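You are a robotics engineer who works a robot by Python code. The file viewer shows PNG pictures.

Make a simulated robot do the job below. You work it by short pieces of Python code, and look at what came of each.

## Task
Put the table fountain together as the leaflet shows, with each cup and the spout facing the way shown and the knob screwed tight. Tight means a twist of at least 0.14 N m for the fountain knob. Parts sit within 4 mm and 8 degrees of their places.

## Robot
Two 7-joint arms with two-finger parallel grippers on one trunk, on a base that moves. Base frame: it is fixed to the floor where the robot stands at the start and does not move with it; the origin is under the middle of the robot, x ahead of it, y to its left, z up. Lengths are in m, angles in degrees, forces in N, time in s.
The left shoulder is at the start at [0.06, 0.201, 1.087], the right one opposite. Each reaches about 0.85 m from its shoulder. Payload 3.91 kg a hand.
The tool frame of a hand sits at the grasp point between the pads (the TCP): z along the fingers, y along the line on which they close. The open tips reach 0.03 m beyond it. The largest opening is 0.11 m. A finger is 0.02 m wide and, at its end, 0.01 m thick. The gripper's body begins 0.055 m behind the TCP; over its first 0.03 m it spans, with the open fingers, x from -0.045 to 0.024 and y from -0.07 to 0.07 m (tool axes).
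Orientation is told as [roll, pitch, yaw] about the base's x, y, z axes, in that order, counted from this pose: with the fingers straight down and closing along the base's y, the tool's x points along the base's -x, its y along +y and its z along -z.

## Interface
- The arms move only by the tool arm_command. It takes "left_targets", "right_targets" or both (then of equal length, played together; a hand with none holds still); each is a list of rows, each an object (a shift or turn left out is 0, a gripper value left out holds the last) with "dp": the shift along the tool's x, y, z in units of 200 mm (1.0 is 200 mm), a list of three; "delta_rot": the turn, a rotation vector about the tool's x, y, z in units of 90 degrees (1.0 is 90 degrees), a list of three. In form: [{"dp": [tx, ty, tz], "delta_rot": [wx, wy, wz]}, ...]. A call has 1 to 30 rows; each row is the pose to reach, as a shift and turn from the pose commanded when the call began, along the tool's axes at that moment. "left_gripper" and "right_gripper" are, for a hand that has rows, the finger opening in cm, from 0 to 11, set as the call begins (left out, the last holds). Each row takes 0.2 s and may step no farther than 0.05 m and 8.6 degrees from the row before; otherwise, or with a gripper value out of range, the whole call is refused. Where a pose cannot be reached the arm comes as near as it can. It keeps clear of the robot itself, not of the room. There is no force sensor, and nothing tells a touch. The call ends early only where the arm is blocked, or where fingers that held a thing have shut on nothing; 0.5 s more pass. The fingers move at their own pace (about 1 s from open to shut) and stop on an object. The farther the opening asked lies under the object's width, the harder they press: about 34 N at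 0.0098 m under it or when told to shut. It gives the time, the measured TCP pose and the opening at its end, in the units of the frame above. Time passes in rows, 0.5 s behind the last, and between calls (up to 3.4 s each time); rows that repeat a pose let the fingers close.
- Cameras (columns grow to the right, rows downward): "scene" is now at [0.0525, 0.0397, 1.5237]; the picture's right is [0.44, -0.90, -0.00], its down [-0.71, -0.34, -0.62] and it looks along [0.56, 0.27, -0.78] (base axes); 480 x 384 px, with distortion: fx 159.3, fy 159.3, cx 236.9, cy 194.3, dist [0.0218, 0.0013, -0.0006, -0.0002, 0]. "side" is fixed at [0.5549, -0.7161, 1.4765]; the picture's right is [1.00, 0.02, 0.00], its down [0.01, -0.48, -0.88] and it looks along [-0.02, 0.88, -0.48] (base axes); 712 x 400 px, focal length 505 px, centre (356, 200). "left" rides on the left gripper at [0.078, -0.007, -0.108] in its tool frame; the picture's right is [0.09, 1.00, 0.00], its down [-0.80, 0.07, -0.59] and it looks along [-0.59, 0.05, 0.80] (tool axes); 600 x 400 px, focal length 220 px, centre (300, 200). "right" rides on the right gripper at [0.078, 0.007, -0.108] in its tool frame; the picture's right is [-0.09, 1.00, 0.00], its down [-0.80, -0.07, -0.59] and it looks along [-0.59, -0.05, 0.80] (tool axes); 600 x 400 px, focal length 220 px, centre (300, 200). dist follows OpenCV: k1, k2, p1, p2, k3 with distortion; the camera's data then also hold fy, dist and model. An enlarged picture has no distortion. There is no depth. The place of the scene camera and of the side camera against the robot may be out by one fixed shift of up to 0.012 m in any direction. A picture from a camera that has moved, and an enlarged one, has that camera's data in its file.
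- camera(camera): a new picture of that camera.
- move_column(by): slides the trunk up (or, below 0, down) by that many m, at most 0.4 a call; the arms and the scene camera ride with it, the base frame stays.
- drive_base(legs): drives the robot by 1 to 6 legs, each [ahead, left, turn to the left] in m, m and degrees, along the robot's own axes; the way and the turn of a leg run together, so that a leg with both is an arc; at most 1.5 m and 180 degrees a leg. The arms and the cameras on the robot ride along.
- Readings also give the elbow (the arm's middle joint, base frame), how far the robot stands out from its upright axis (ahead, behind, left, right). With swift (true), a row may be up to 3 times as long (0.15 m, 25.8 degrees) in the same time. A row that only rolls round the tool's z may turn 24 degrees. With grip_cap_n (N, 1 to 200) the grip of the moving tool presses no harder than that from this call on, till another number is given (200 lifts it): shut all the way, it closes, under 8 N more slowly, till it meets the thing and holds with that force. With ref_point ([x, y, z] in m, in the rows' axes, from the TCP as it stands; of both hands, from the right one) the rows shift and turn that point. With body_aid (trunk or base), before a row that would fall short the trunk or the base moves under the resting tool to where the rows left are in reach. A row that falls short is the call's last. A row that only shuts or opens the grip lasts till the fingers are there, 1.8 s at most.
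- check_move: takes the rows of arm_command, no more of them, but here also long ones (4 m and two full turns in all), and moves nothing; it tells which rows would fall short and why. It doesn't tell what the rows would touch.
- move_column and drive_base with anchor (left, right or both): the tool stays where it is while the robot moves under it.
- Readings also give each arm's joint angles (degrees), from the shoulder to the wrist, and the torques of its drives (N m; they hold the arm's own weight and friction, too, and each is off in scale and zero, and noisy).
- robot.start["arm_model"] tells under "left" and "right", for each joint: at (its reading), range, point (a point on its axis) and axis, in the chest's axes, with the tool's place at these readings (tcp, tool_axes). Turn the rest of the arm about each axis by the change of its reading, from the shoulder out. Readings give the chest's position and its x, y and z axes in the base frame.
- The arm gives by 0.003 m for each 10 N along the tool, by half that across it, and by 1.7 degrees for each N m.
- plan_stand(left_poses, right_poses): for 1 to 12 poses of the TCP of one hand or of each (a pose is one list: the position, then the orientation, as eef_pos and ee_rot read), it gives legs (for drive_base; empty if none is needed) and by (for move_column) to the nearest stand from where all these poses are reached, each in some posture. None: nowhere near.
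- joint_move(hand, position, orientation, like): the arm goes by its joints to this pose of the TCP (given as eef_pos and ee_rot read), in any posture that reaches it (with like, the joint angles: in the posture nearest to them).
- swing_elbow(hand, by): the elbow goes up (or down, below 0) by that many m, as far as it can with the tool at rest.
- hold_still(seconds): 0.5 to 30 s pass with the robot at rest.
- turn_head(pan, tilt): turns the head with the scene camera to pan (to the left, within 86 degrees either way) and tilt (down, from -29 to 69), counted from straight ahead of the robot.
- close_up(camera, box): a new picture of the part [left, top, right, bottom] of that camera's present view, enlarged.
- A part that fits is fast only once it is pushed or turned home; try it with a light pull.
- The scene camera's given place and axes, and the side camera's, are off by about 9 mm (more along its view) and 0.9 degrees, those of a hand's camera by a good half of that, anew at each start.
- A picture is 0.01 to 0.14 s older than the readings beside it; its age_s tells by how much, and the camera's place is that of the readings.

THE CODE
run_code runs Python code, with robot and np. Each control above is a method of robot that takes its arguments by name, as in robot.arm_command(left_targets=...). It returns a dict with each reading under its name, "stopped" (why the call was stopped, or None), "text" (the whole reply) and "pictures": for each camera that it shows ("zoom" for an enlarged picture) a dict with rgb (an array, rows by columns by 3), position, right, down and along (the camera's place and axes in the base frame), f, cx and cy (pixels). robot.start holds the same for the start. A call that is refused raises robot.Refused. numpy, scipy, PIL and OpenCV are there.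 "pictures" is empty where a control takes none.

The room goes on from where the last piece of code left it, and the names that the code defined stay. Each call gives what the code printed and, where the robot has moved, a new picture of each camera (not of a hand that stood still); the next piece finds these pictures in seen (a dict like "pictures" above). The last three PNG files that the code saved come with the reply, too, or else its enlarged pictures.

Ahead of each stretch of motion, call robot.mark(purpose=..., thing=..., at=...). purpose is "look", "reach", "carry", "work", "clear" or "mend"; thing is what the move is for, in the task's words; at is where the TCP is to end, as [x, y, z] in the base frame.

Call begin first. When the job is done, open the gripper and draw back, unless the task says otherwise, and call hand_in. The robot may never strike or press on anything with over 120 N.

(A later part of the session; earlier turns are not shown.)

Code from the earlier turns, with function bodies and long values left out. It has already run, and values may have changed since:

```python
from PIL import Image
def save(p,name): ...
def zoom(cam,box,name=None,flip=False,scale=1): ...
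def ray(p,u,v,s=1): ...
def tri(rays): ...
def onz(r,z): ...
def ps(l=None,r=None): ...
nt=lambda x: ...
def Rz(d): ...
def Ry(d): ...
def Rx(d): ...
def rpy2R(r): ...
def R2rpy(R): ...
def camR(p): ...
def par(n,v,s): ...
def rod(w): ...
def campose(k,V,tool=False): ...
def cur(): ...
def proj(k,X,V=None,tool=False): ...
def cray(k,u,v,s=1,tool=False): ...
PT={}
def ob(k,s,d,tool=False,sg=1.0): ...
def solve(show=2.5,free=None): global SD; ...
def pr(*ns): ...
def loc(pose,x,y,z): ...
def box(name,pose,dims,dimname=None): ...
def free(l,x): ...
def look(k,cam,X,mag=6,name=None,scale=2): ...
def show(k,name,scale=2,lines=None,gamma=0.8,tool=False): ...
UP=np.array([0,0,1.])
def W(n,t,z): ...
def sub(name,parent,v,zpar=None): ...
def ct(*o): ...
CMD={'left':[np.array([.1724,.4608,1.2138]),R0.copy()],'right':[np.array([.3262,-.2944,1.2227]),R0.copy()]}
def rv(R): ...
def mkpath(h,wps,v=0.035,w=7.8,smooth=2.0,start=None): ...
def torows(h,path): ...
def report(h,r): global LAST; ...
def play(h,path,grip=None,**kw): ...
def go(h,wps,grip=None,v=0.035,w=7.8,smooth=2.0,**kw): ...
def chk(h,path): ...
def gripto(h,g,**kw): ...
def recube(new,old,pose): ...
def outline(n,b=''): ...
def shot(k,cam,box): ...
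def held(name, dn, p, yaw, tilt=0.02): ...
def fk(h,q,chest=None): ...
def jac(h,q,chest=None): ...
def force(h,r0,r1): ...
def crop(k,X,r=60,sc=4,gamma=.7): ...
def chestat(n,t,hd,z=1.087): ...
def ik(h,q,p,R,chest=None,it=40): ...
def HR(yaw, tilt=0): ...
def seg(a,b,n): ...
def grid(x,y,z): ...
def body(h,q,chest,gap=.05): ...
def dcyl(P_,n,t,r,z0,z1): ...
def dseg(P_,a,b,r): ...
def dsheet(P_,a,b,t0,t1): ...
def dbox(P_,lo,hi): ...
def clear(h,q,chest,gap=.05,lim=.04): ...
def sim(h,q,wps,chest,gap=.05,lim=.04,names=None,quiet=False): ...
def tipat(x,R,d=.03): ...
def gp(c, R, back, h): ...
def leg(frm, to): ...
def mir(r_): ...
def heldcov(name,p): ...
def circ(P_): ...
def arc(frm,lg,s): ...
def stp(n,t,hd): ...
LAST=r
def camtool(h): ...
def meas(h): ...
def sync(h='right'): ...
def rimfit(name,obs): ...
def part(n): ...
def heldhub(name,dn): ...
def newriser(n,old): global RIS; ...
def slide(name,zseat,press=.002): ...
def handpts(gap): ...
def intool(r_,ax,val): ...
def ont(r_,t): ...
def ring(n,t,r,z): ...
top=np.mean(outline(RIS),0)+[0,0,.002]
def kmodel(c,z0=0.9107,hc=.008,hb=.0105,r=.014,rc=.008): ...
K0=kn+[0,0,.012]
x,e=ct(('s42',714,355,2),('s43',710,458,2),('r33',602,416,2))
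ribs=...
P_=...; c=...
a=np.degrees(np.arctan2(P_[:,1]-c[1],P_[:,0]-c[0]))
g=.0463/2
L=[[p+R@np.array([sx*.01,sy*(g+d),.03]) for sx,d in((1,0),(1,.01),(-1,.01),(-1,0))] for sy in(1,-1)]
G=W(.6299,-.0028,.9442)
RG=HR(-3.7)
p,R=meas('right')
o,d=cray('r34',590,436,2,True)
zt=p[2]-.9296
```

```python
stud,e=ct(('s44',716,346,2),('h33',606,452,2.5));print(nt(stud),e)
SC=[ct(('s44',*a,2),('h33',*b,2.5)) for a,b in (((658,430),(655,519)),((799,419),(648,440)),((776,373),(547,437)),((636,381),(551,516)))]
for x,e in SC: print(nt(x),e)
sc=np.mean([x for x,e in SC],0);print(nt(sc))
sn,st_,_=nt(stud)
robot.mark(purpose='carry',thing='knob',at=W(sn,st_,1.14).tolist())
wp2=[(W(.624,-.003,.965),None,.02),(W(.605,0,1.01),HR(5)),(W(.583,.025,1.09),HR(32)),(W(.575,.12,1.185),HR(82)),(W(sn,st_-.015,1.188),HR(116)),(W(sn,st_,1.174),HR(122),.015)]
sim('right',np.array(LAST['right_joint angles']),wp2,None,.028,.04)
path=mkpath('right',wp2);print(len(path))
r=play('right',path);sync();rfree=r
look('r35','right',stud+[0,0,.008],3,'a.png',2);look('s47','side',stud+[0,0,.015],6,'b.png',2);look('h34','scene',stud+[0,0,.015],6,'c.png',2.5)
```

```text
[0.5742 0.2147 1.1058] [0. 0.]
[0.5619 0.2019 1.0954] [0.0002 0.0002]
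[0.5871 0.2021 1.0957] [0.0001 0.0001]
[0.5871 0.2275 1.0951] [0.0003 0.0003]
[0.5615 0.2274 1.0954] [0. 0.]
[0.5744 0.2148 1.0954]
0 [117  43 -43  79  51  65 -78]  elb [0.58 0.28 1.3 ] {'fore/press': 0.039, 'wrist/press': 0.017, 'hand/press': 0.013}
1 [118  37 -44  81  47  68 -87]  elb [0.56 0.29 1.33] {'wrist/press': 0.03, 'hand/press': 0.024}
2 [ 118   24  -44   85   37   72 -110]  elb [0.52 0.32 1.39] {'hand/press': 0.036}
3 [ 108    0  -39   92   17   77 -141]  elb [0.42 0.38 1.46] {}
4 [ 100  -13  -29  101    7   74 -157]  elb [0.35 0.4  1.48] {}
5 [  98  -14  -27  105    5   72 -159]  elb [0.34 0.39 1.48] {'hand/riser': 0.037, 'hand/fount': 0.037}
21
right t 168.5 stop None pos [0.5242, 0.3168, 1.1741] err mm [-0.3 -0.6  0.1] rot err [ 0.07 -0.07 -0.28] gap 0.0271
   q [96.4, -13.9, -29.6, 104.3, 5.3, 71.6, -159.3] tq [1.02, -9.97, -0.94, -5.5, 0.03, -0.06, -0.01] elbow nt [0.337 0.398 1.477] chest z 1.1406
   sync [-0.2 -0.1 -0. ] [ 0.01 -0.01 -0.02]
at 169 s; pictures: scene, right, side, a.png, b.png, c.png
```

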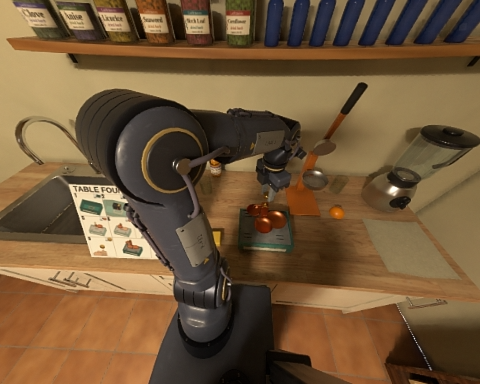

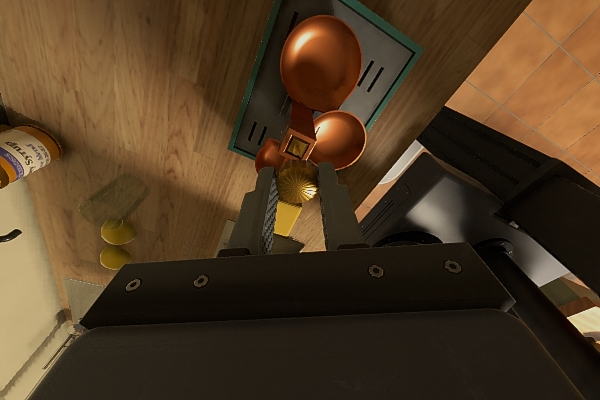

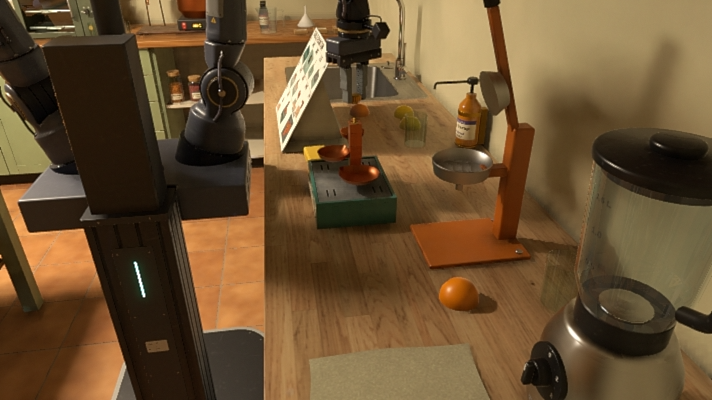

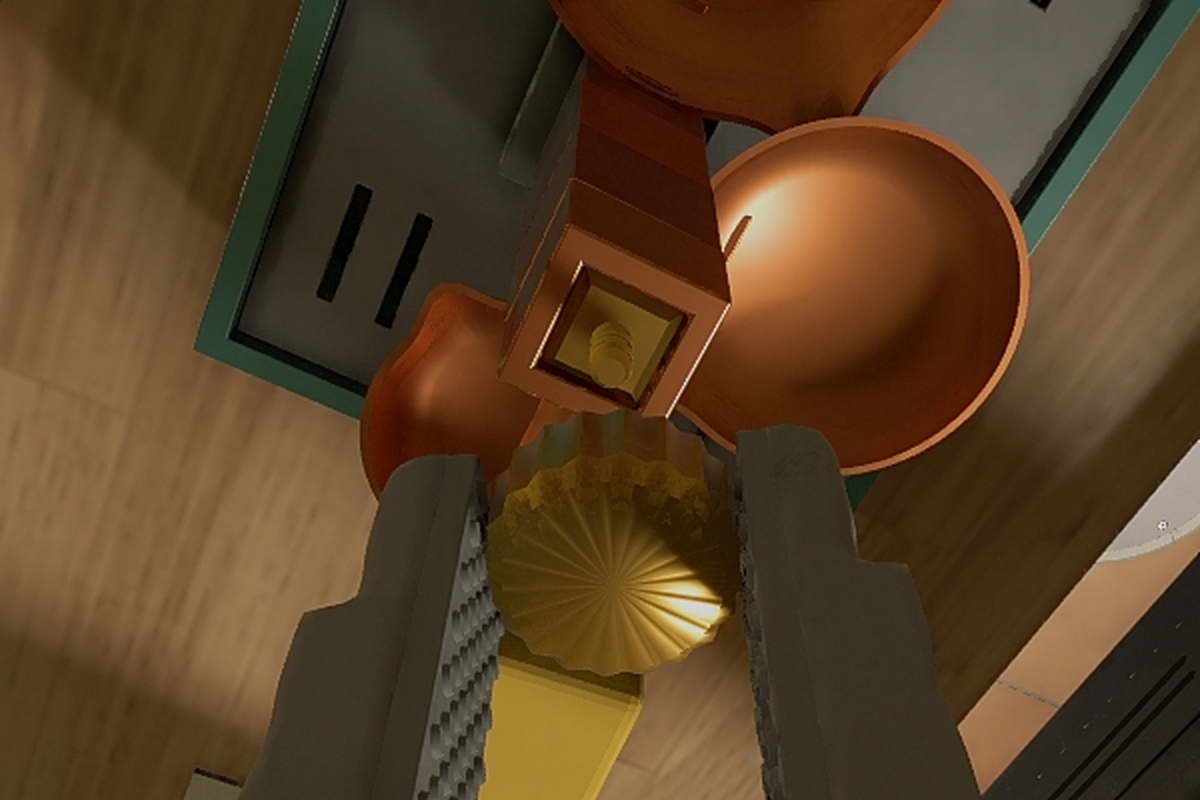

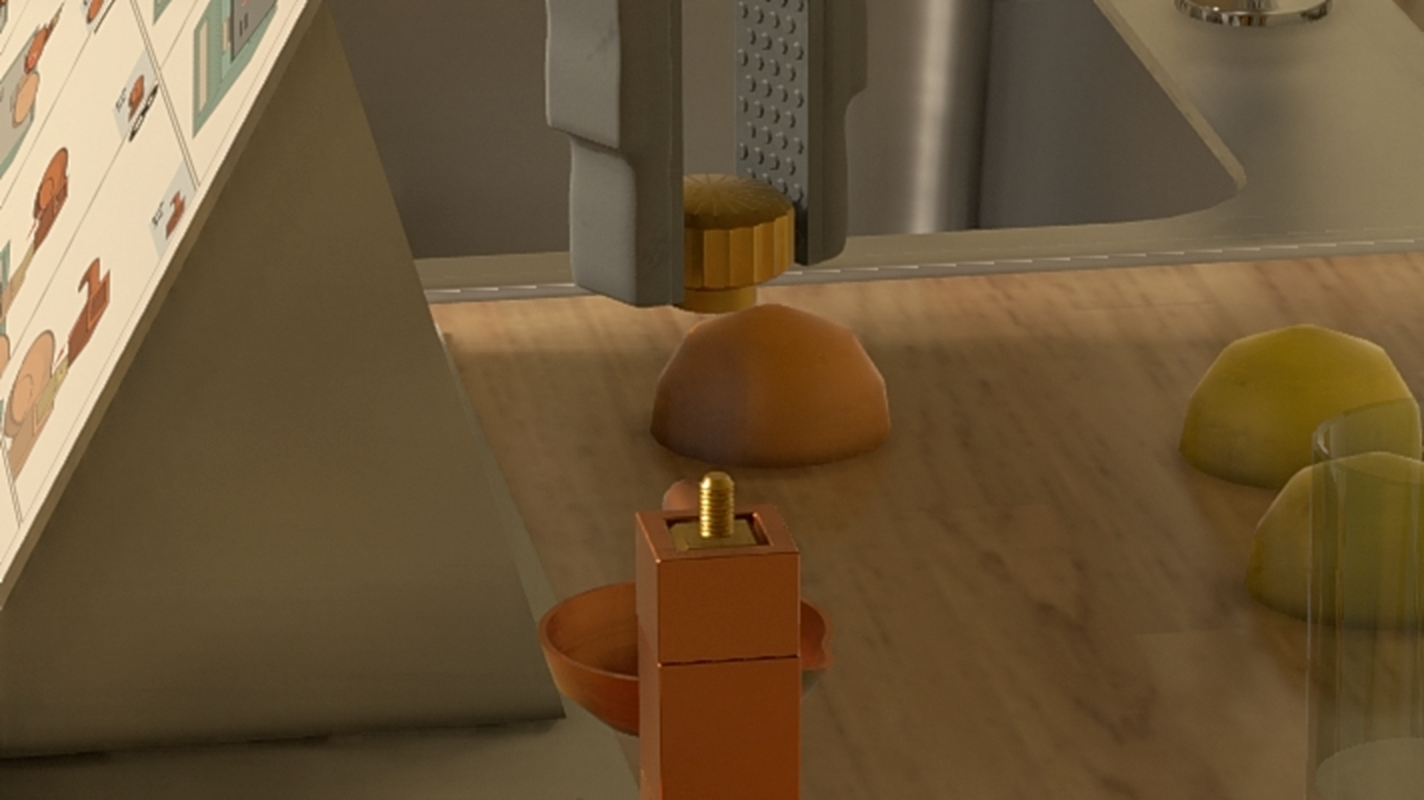

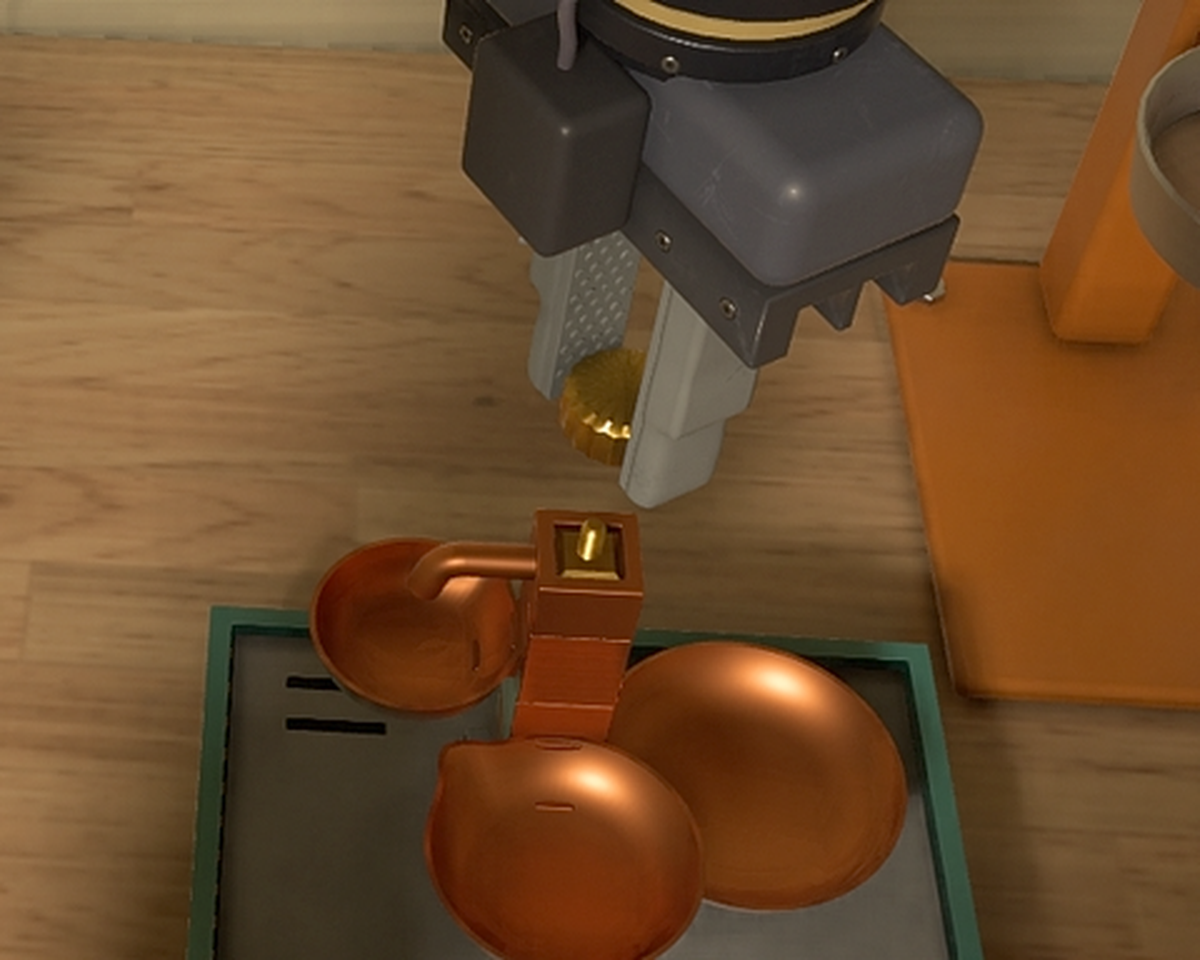

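```python
kt,e=ct(('s47',714,184,2),('r35',614,582,2),('h34',621,383,2.5));print('knob top',nt(kt),e)
kt2,e=ct(('s47',714,184,2),('r35',614,582,2));print('knob top',nt(kt2),e)
s2,e=ct(('s47',716,477,2),('r35',613,372,2),('h34',595,527,2.5));print('stud',nt(s2),e)
s3,e=ct(('s47',716,477,2),('r35',613,372,2));print('stud',nt(s3),e)
p,R=meas('right');print(nt(p),nt(CMD['right'][0]),R.T@(kt2-p))
L=kmodel(kt,z0=kt[2]-.019,hc=.0055,hb=.0105,r=.0142,rc=.008)
show('s47','a.png',2,L);show('h34','b.png',2.5,L);show('r35','c.png',2,L)
```

```text
knob top [0.5735 0.2146 1.159 ] [0.0008 0.0016 0.0012]
knob top [0.5735 0.212  1.1605] [0.0002 0.0002]
stud [0.5737 0.2142 1.1059] [0.0005 0.0007 0.0005]
stud [0.5737 0.2133 1.1065] [0.0004 0.0004]
[0.5731 0.2139 1.1742] [0.574  0.2146 1.174 ] [0.0018 0.0008 0.0137]
at 169 s; pictures: a.png, b.png, c.png
```

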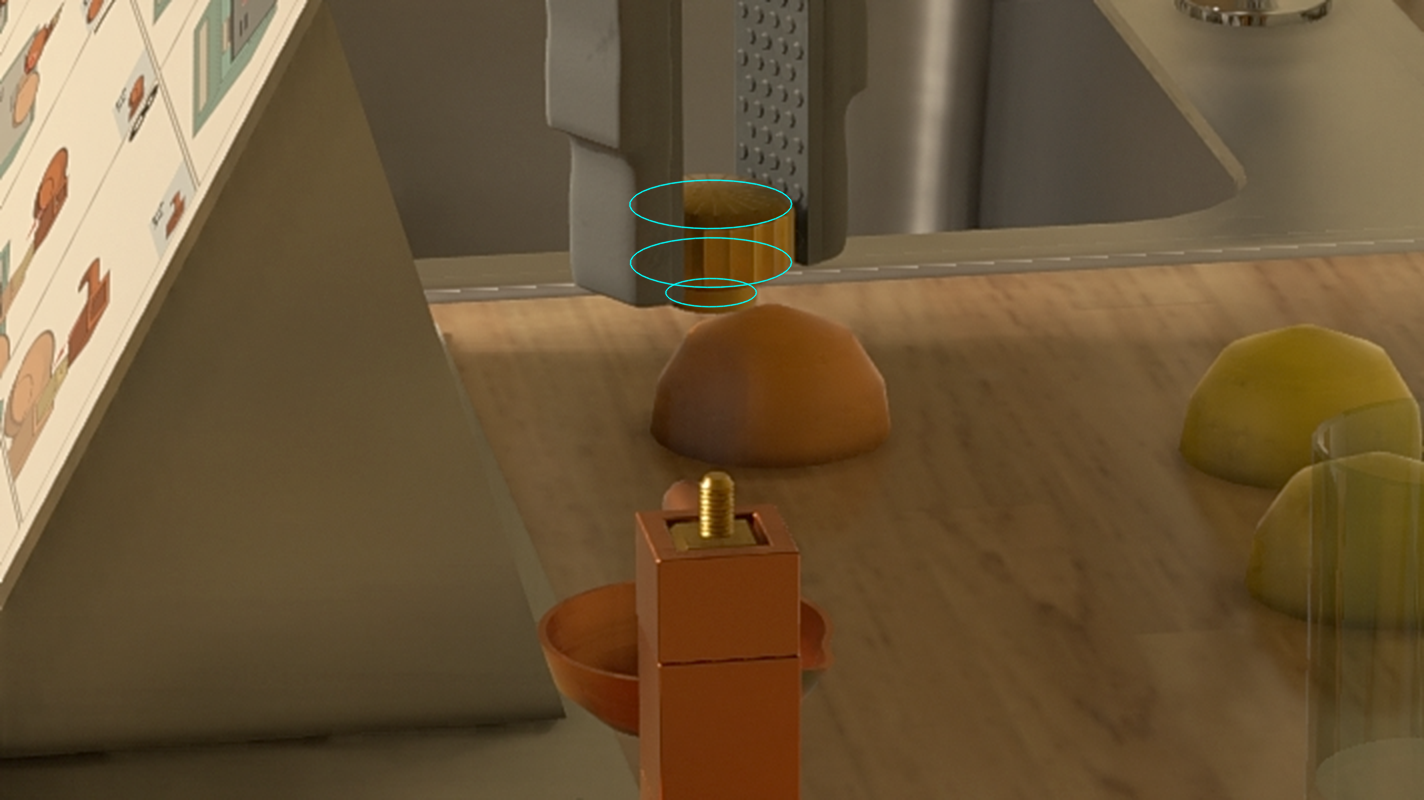

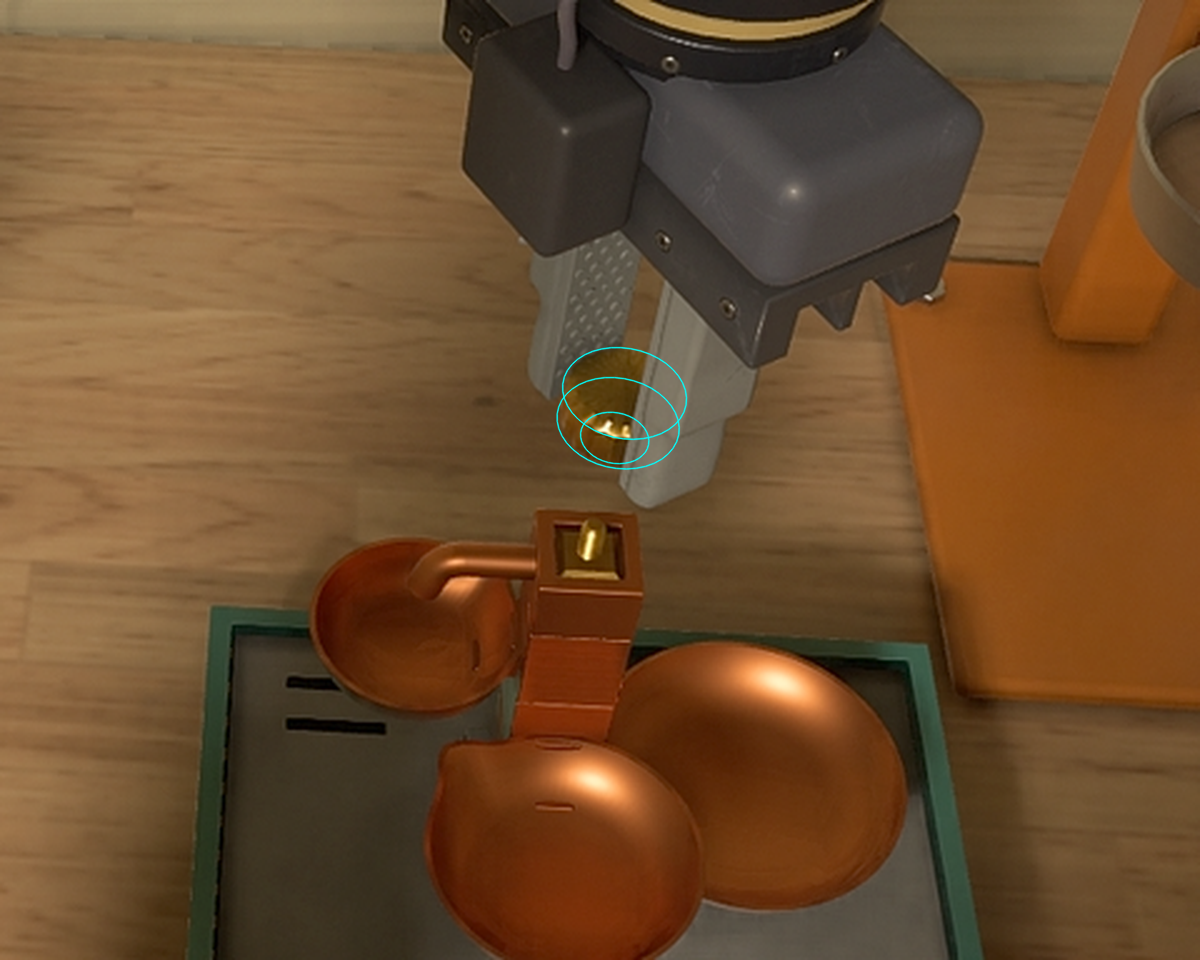

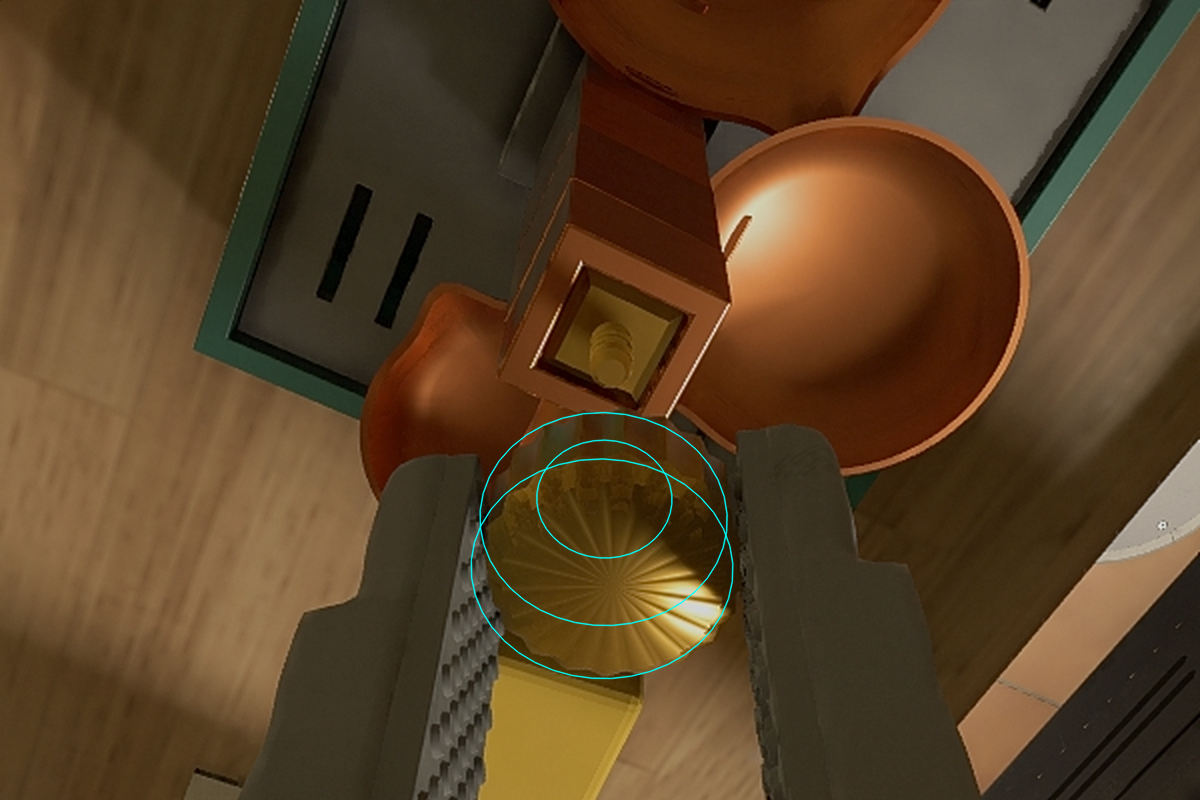

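```python
c0=nt(CMD['right'][0]);AX=W(c0[0]+.0003,c0[1]+.001,0)
robot.mark(purpose='carry',thing='knob',at=(AX+1.137*UP).tolist())
r=go('right',[(AX+1.147*UP,HR(128),.014),(AX+1.137*UP,HR(128),.004)])
force('right',rfree,r);print(nt(meas('right')[0]))
look('s48','side',stud,6,'b.png',2);look('h35','scene',stud,6,'c.png',2.5);look('r36','right',stud+[0,0,.008],3,'a.png',2)
```

```text
right t 170.1 stop None pos [0.5252, 0.3187, 1.1377] err mm [0.8 0.4 0.7] rot err [ 0.06  0.22 -0.08] gap 0.0271
   q [94.1, -11.3, -31.6, 108.7, 6.5, 64.9, -166.1] tq [1.27, -10.21, -0.62, -5.07, -0.04, -0.09, 0.08] elbow nt [0.354 0.391 1.476] chest z 1.1406
   force by hand (n,t,z) [-0.1 -0.2 -0.8]
[0.5745 0.2156 1.1371]
at 170 s; pictures: scene, right, side, b.png, c.png, a.png
```

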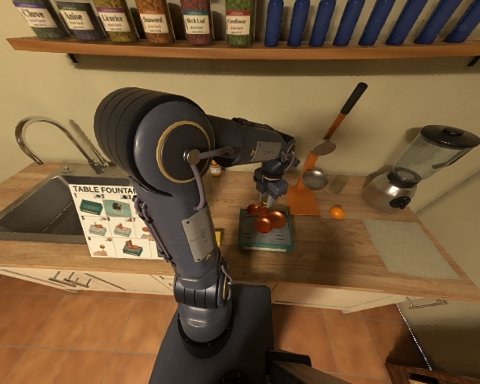

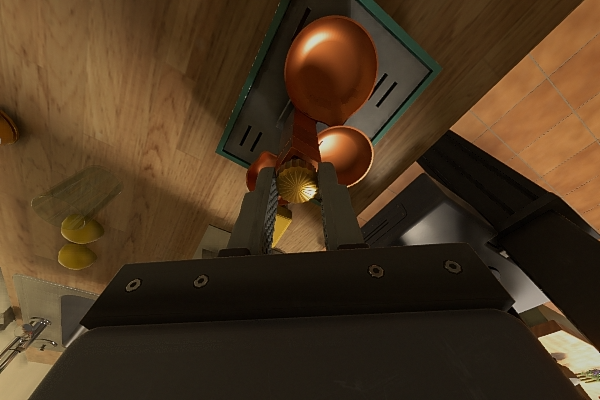

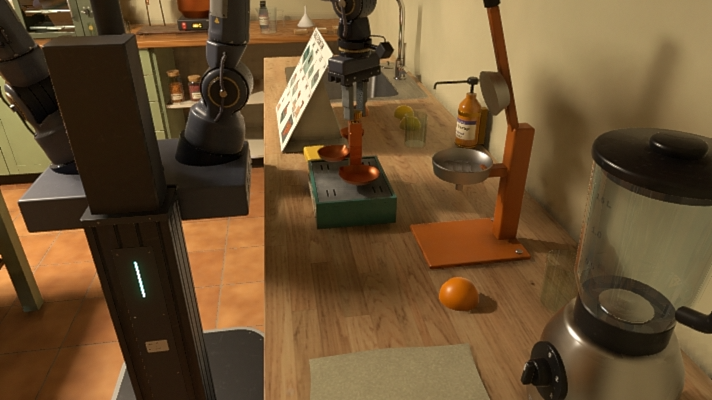

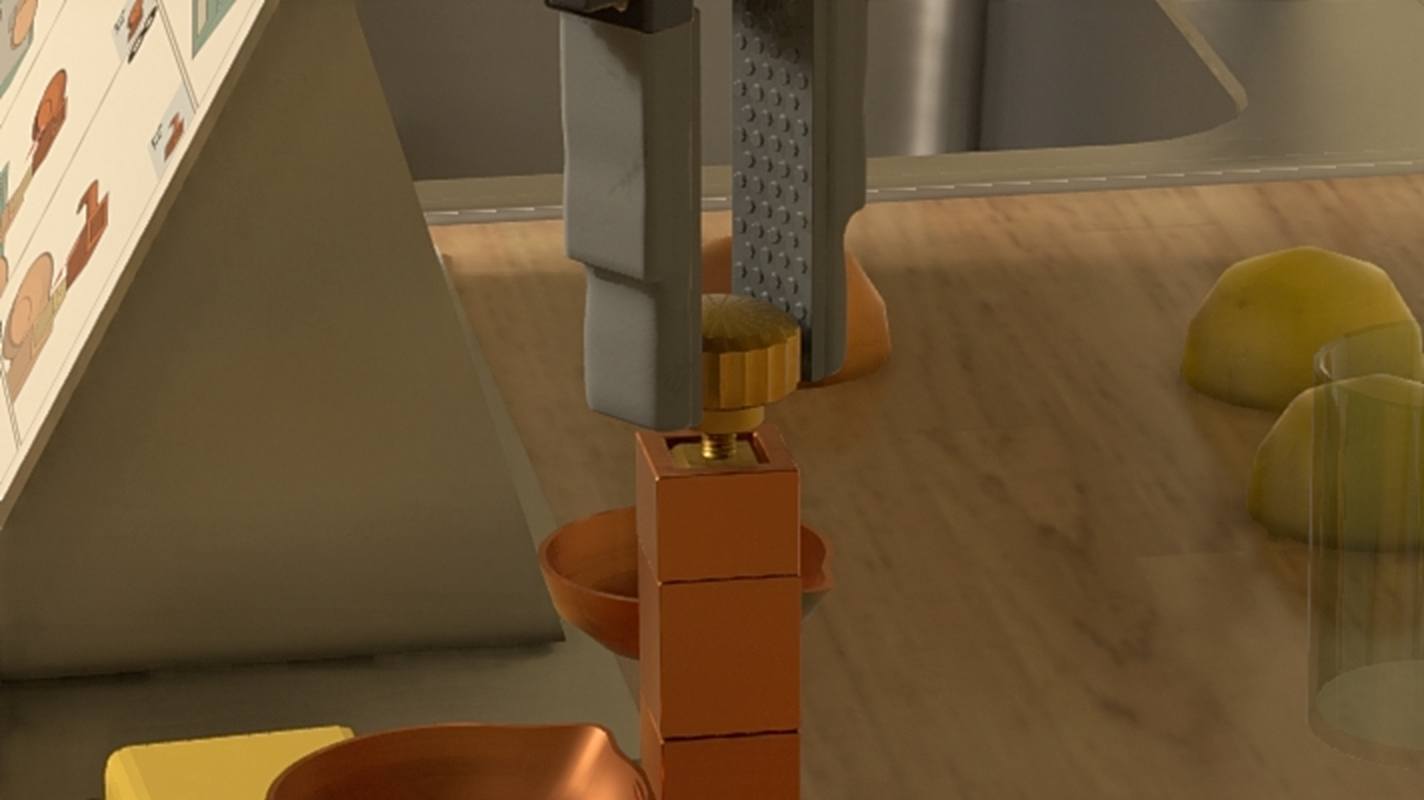

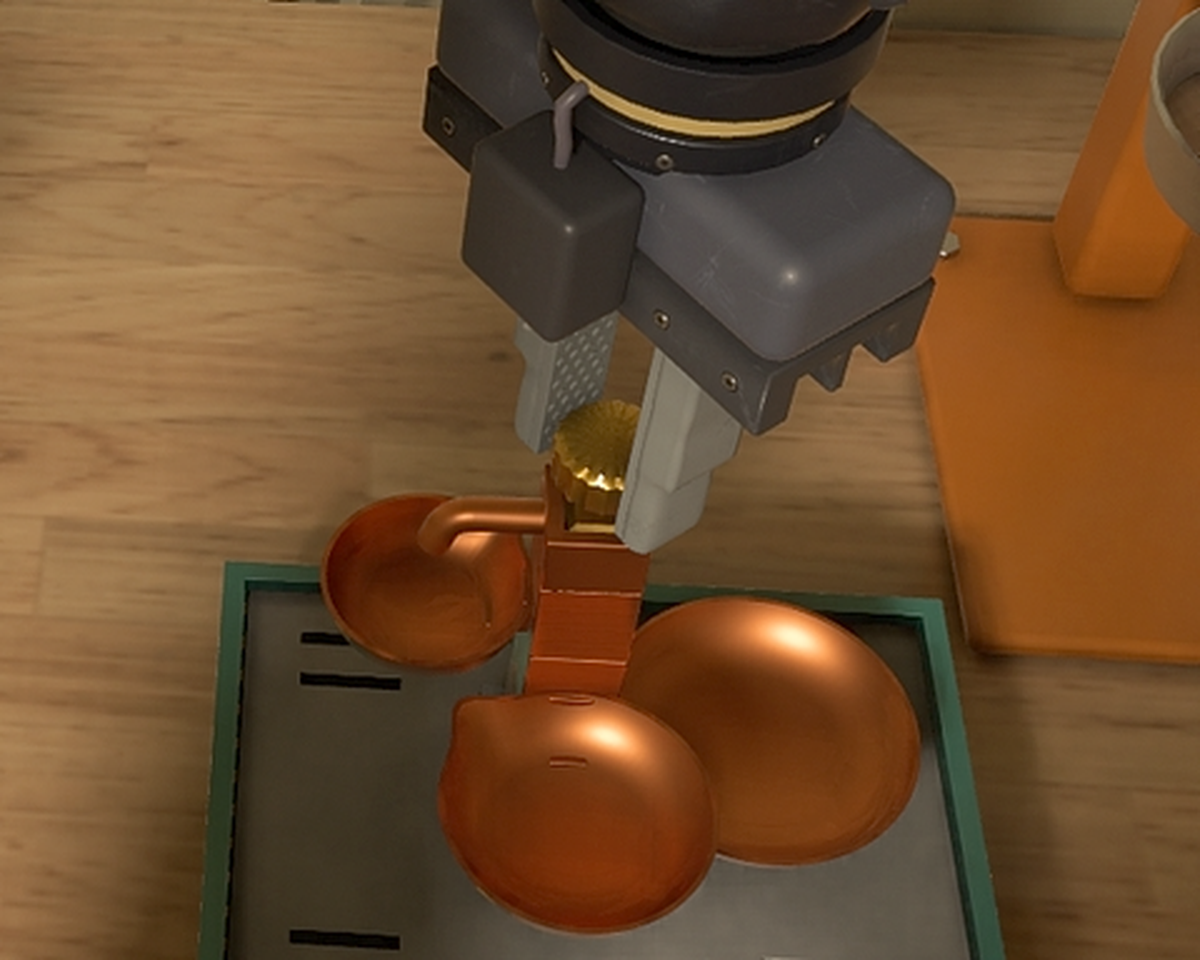

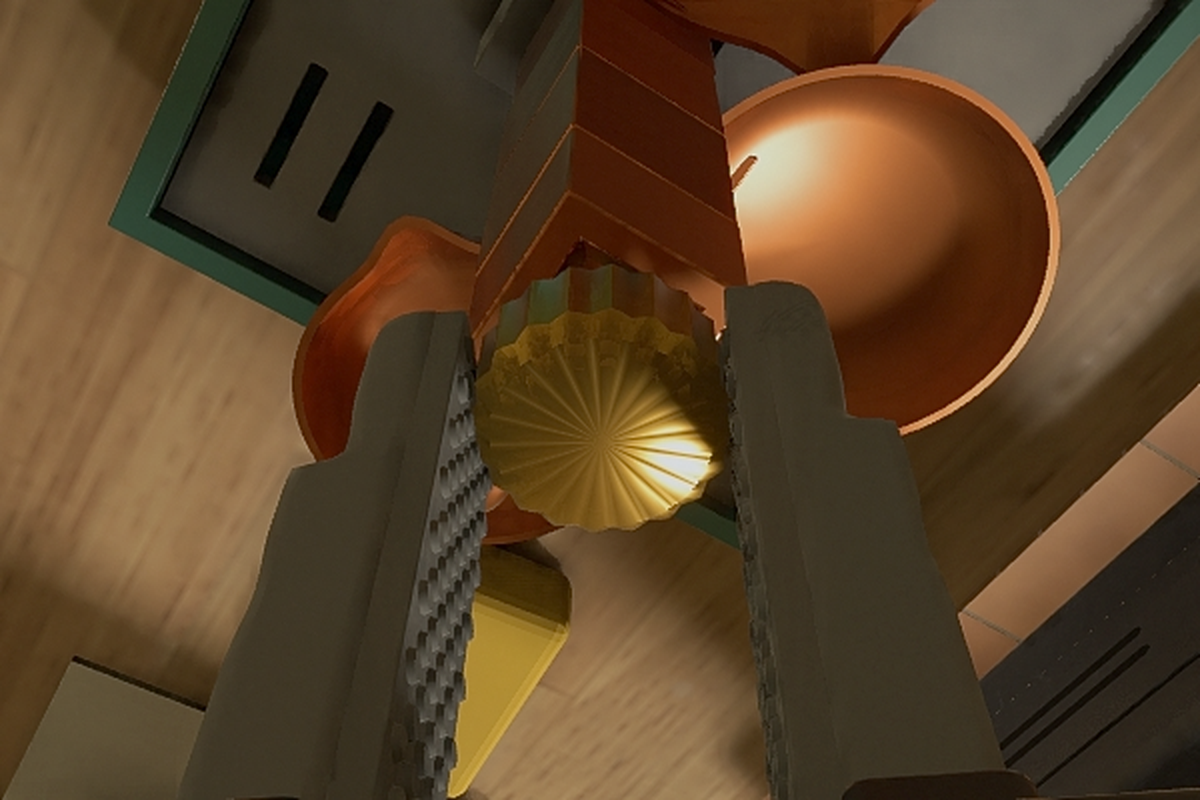

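```python
rfree=r;AX=AX+W(-.0004,-.0002,0)
robot.mark(purpose='work',thing='knob',at=(AX+1.134*UP).tolist())
r=go('right',[(AX+1.1338*UP,HR(128),.002)],smooth=1)
force('right',rfree,r);print(nt(meas('right')[0]))
look('s49','side',stud,6,'b.png',2)
```

```text
right t 170.9 stop None pos [0.5249, 0.3187, 1.1354] err mm [0.8 0.7 1.6] rot err [ 0.07  0.08 -0.08] gap 0.0271
   q [94.0, -11.1, -31.8, 109.0, 6.7, 64.3, -166.3] tq [0.83, -8.63, -0.81, -4.13, 0.02, 0.02, 0.0] elbow nt [0.355 0.388 1.478] chest z 1.1406
   force by hand (n,t,z) [-0.2  0.3 -3.7]
[0.5741 0.2155 1.135 ]
at 171 s; pictures: scene, side, b.png
```

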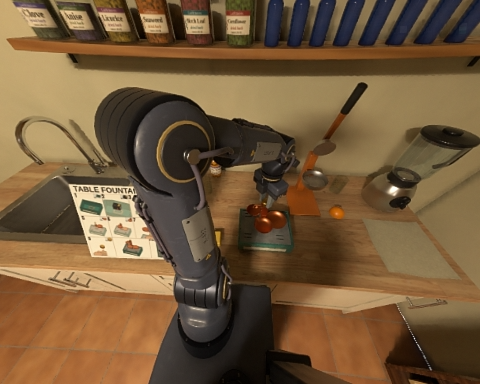

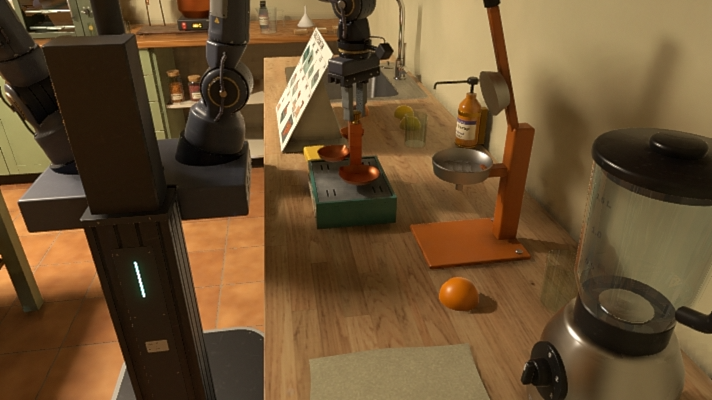

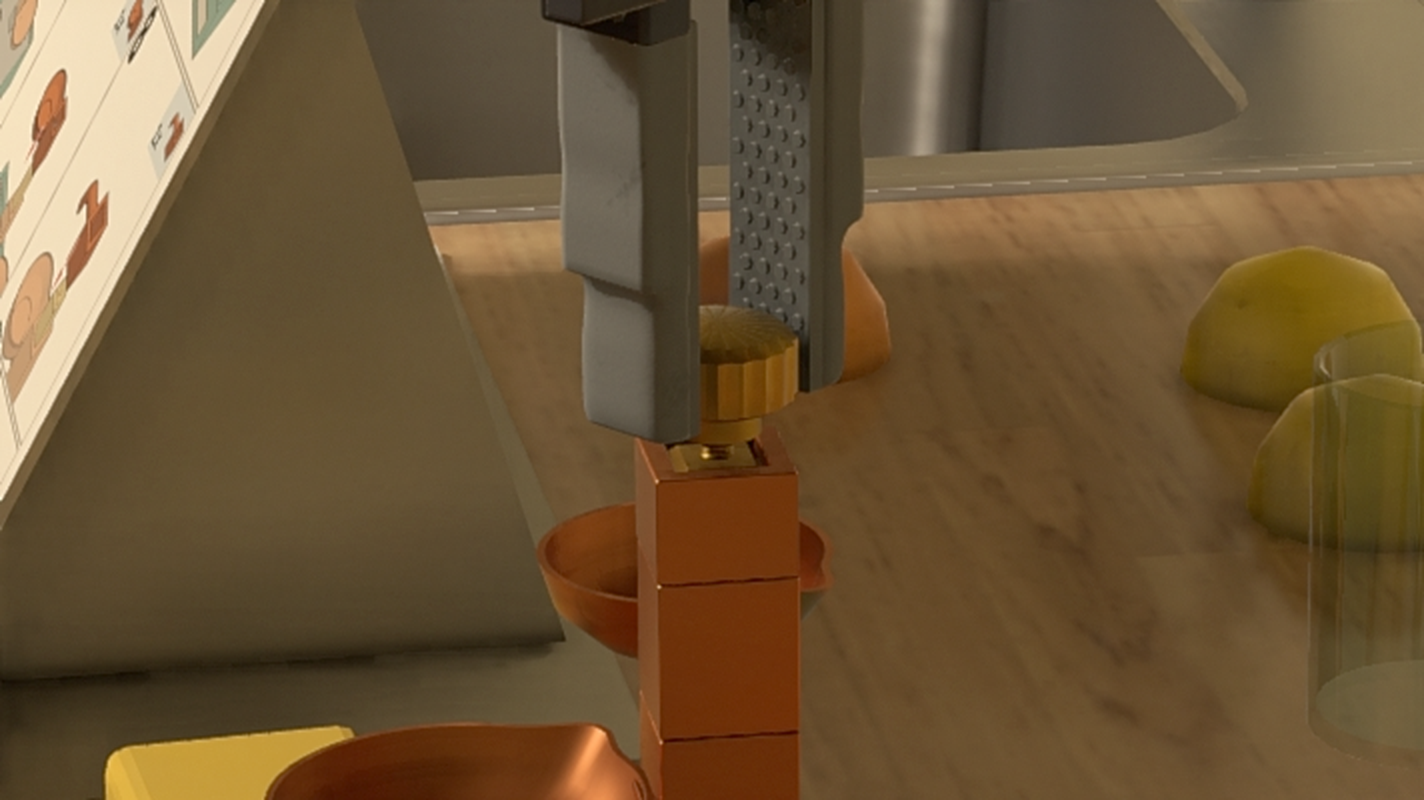

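```python
ECC=np.array([.0006,0,0]);KAX=AX+HR(128)@ECC
def screwpath(y0,y1,z0,z1,w=18,ecc=ECC,sm=2):
    n=int(np.ceil(abs(y1-y0)/w))+sm;out=[]
    for i in range(1,n+1):
        s=np.clip(np.linspace(i-sm,i,21)/(n-sm),0,1).mean() if i<n else 1.
        R=HR(y0+(y1-y0)*s);out.append((KAX-R@ecc+(z0+(z1-z0)*s)*UP,R))
    return out
robot.mark(purpose='work',thing='knob',at=(AX+1.1328*UP).tolist())
path=screwpath(128,-38,1.1338,1.1326)
try:
    r=play('right',path)
    force('right',rfree,r);print(nt(meas('right')[0]))
    look('s50','side',stud,6,'b.png',2);look('r37','right',stud+[0,0,.008],3,'a.png',2)
except robot.Refused as ex: print('refused',ex)
```

```text
right t 173.7 stop None pos [0.5247, 0.3164, 1.135] err mm [-0.4 -1.   2.4] rot err [-0.09 -0.18  0.32] gap 0.0271
   q [110.8, -9.7, -17.8, 109.0, 10.5, 64.6, -4.5] tq [1.28, -9.63, -0.56, -3.32, 0.07, -0.12, 0.07] elbow nt [0.364 0.404 1.474] chest z 1.1403
   force by hand (n,t,z) [ 0.   0.2 -4.4]
[0.5742 0.2134 1.1356]
at 174 s; pictures: scene, right, side, b.png, a.png
```

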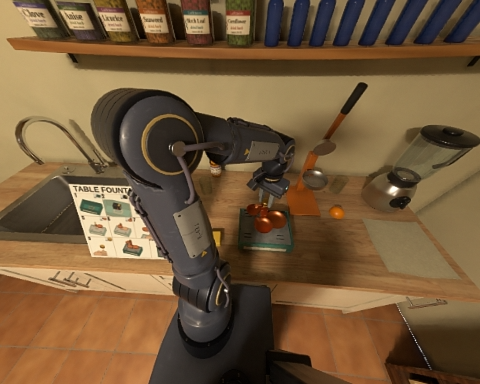

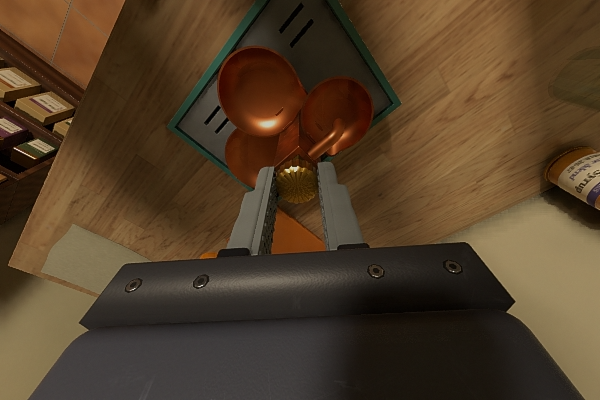

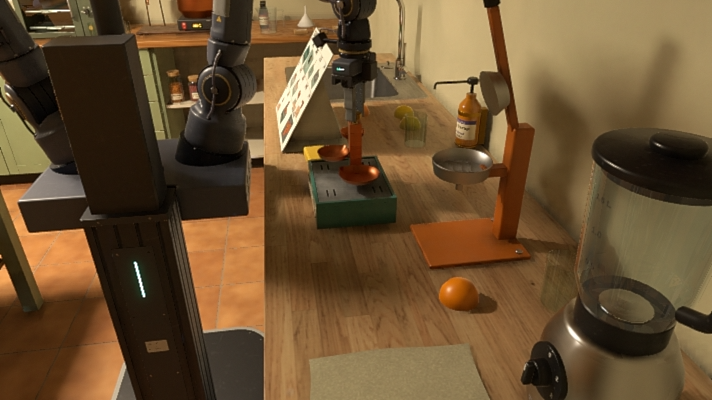

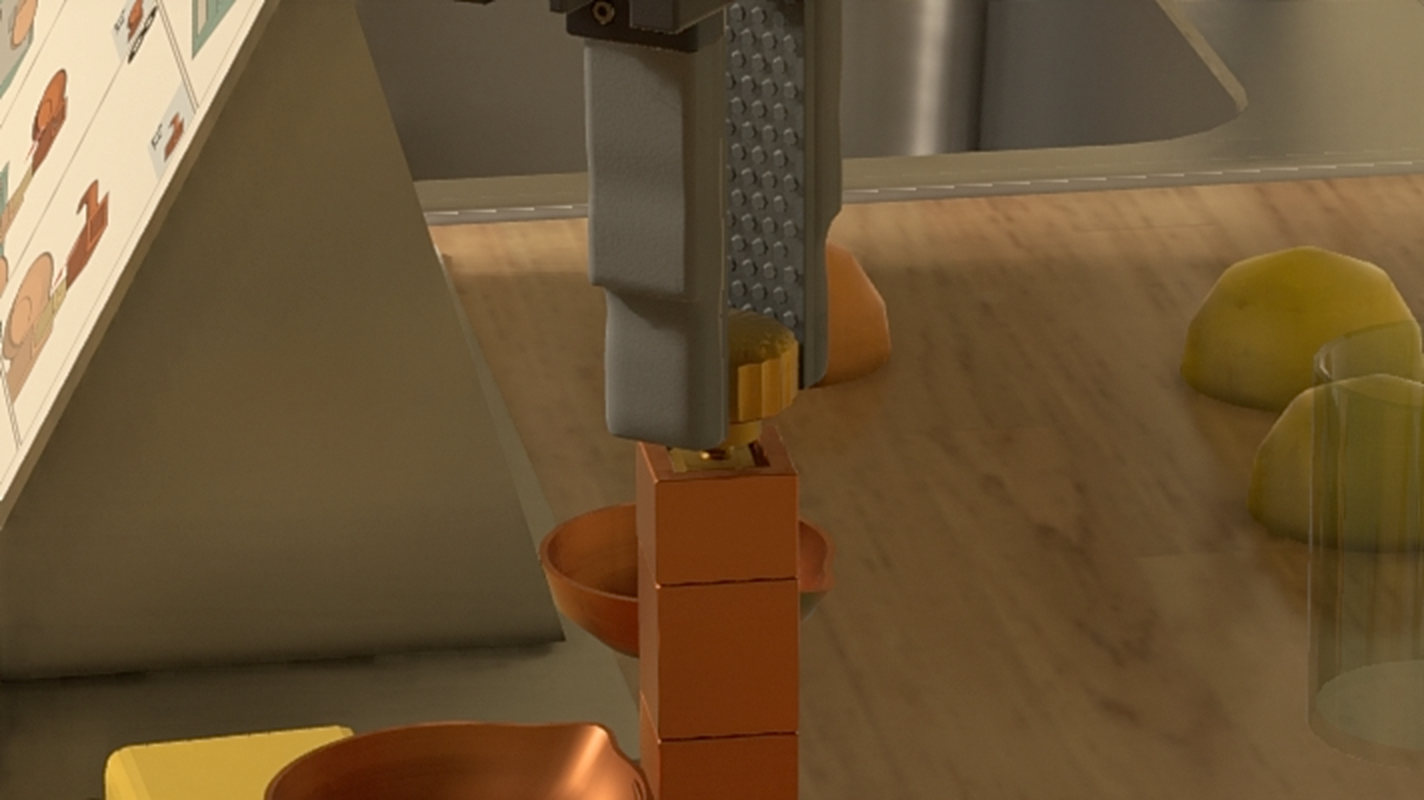

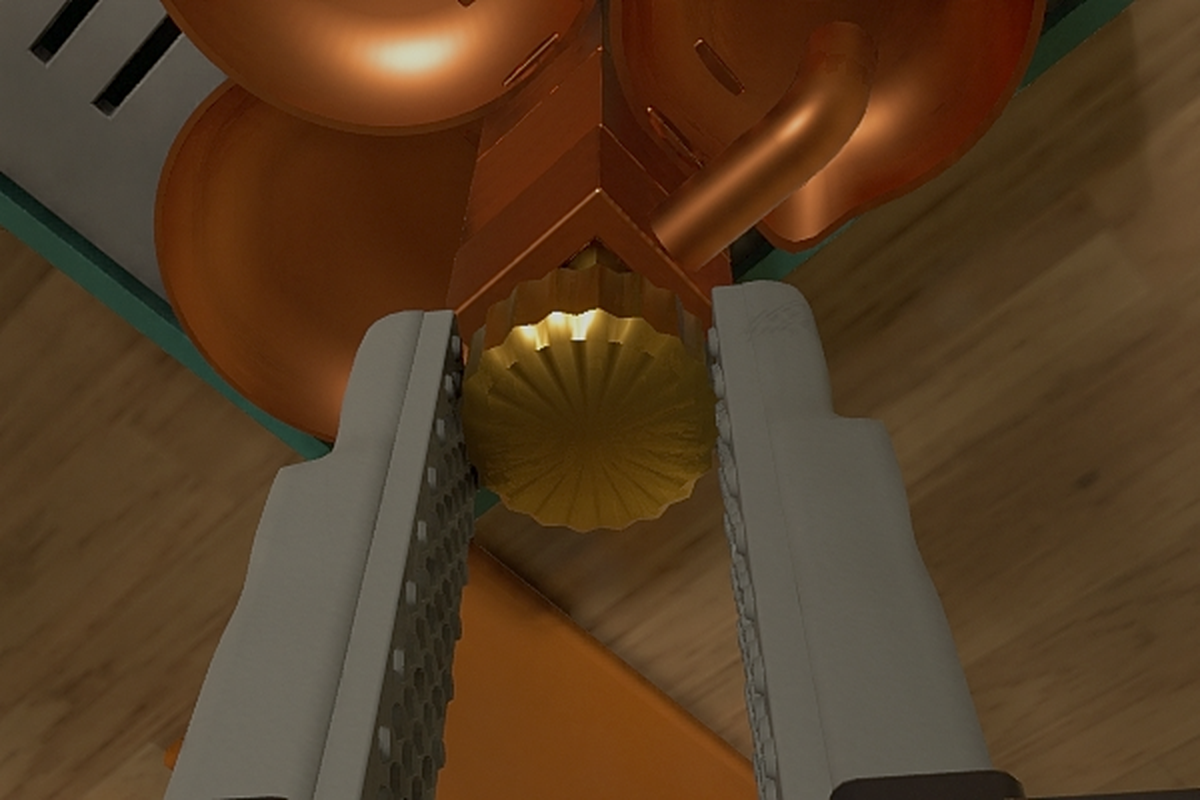

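```python
robot.mark(purpose='work',thing='knob',at=(AX+1.1322*UP).tolist())
r=play('right',screwpath(-38,-208,1.1326,1.1322))
force('right',rfree,r);print(nt(meas('right')[0]))
look('s51','side',stud,6);look('r38','right',stud+[0,0,.008],3,'a.png',2)
def strip(keys,name,X=None,r=60,sc=4):
    Image.fromarray(np.hstack([crop(k,stud if X is None else X,r,sc) for k in keys])).save(name)
strip(['s49','s50','s51'],'b.png')
```

```text
right t 176.4 stop None pos [0.5247, 0.3173, 1.1334] err mm [ 0.7 -0.5  1.2] rot err [0.13 0.07 0.02] gap 0.0271
   q [114.0, -9.5, -15.1, 109.0, 11.1, 64.9, 165.1] tq [1.37, -10.55, -0.7, -3.95, -0.08, -0.09, 0.07] elbow nt [0.367 0.406 1.473] chest z 1.1417
   force by hand (n,t,z) [-0.5 -0.1 -1.8]
[0.5744 0.2153 1.1335]
at 176 s; pictures: scene, right, side, a.png, b.png
```

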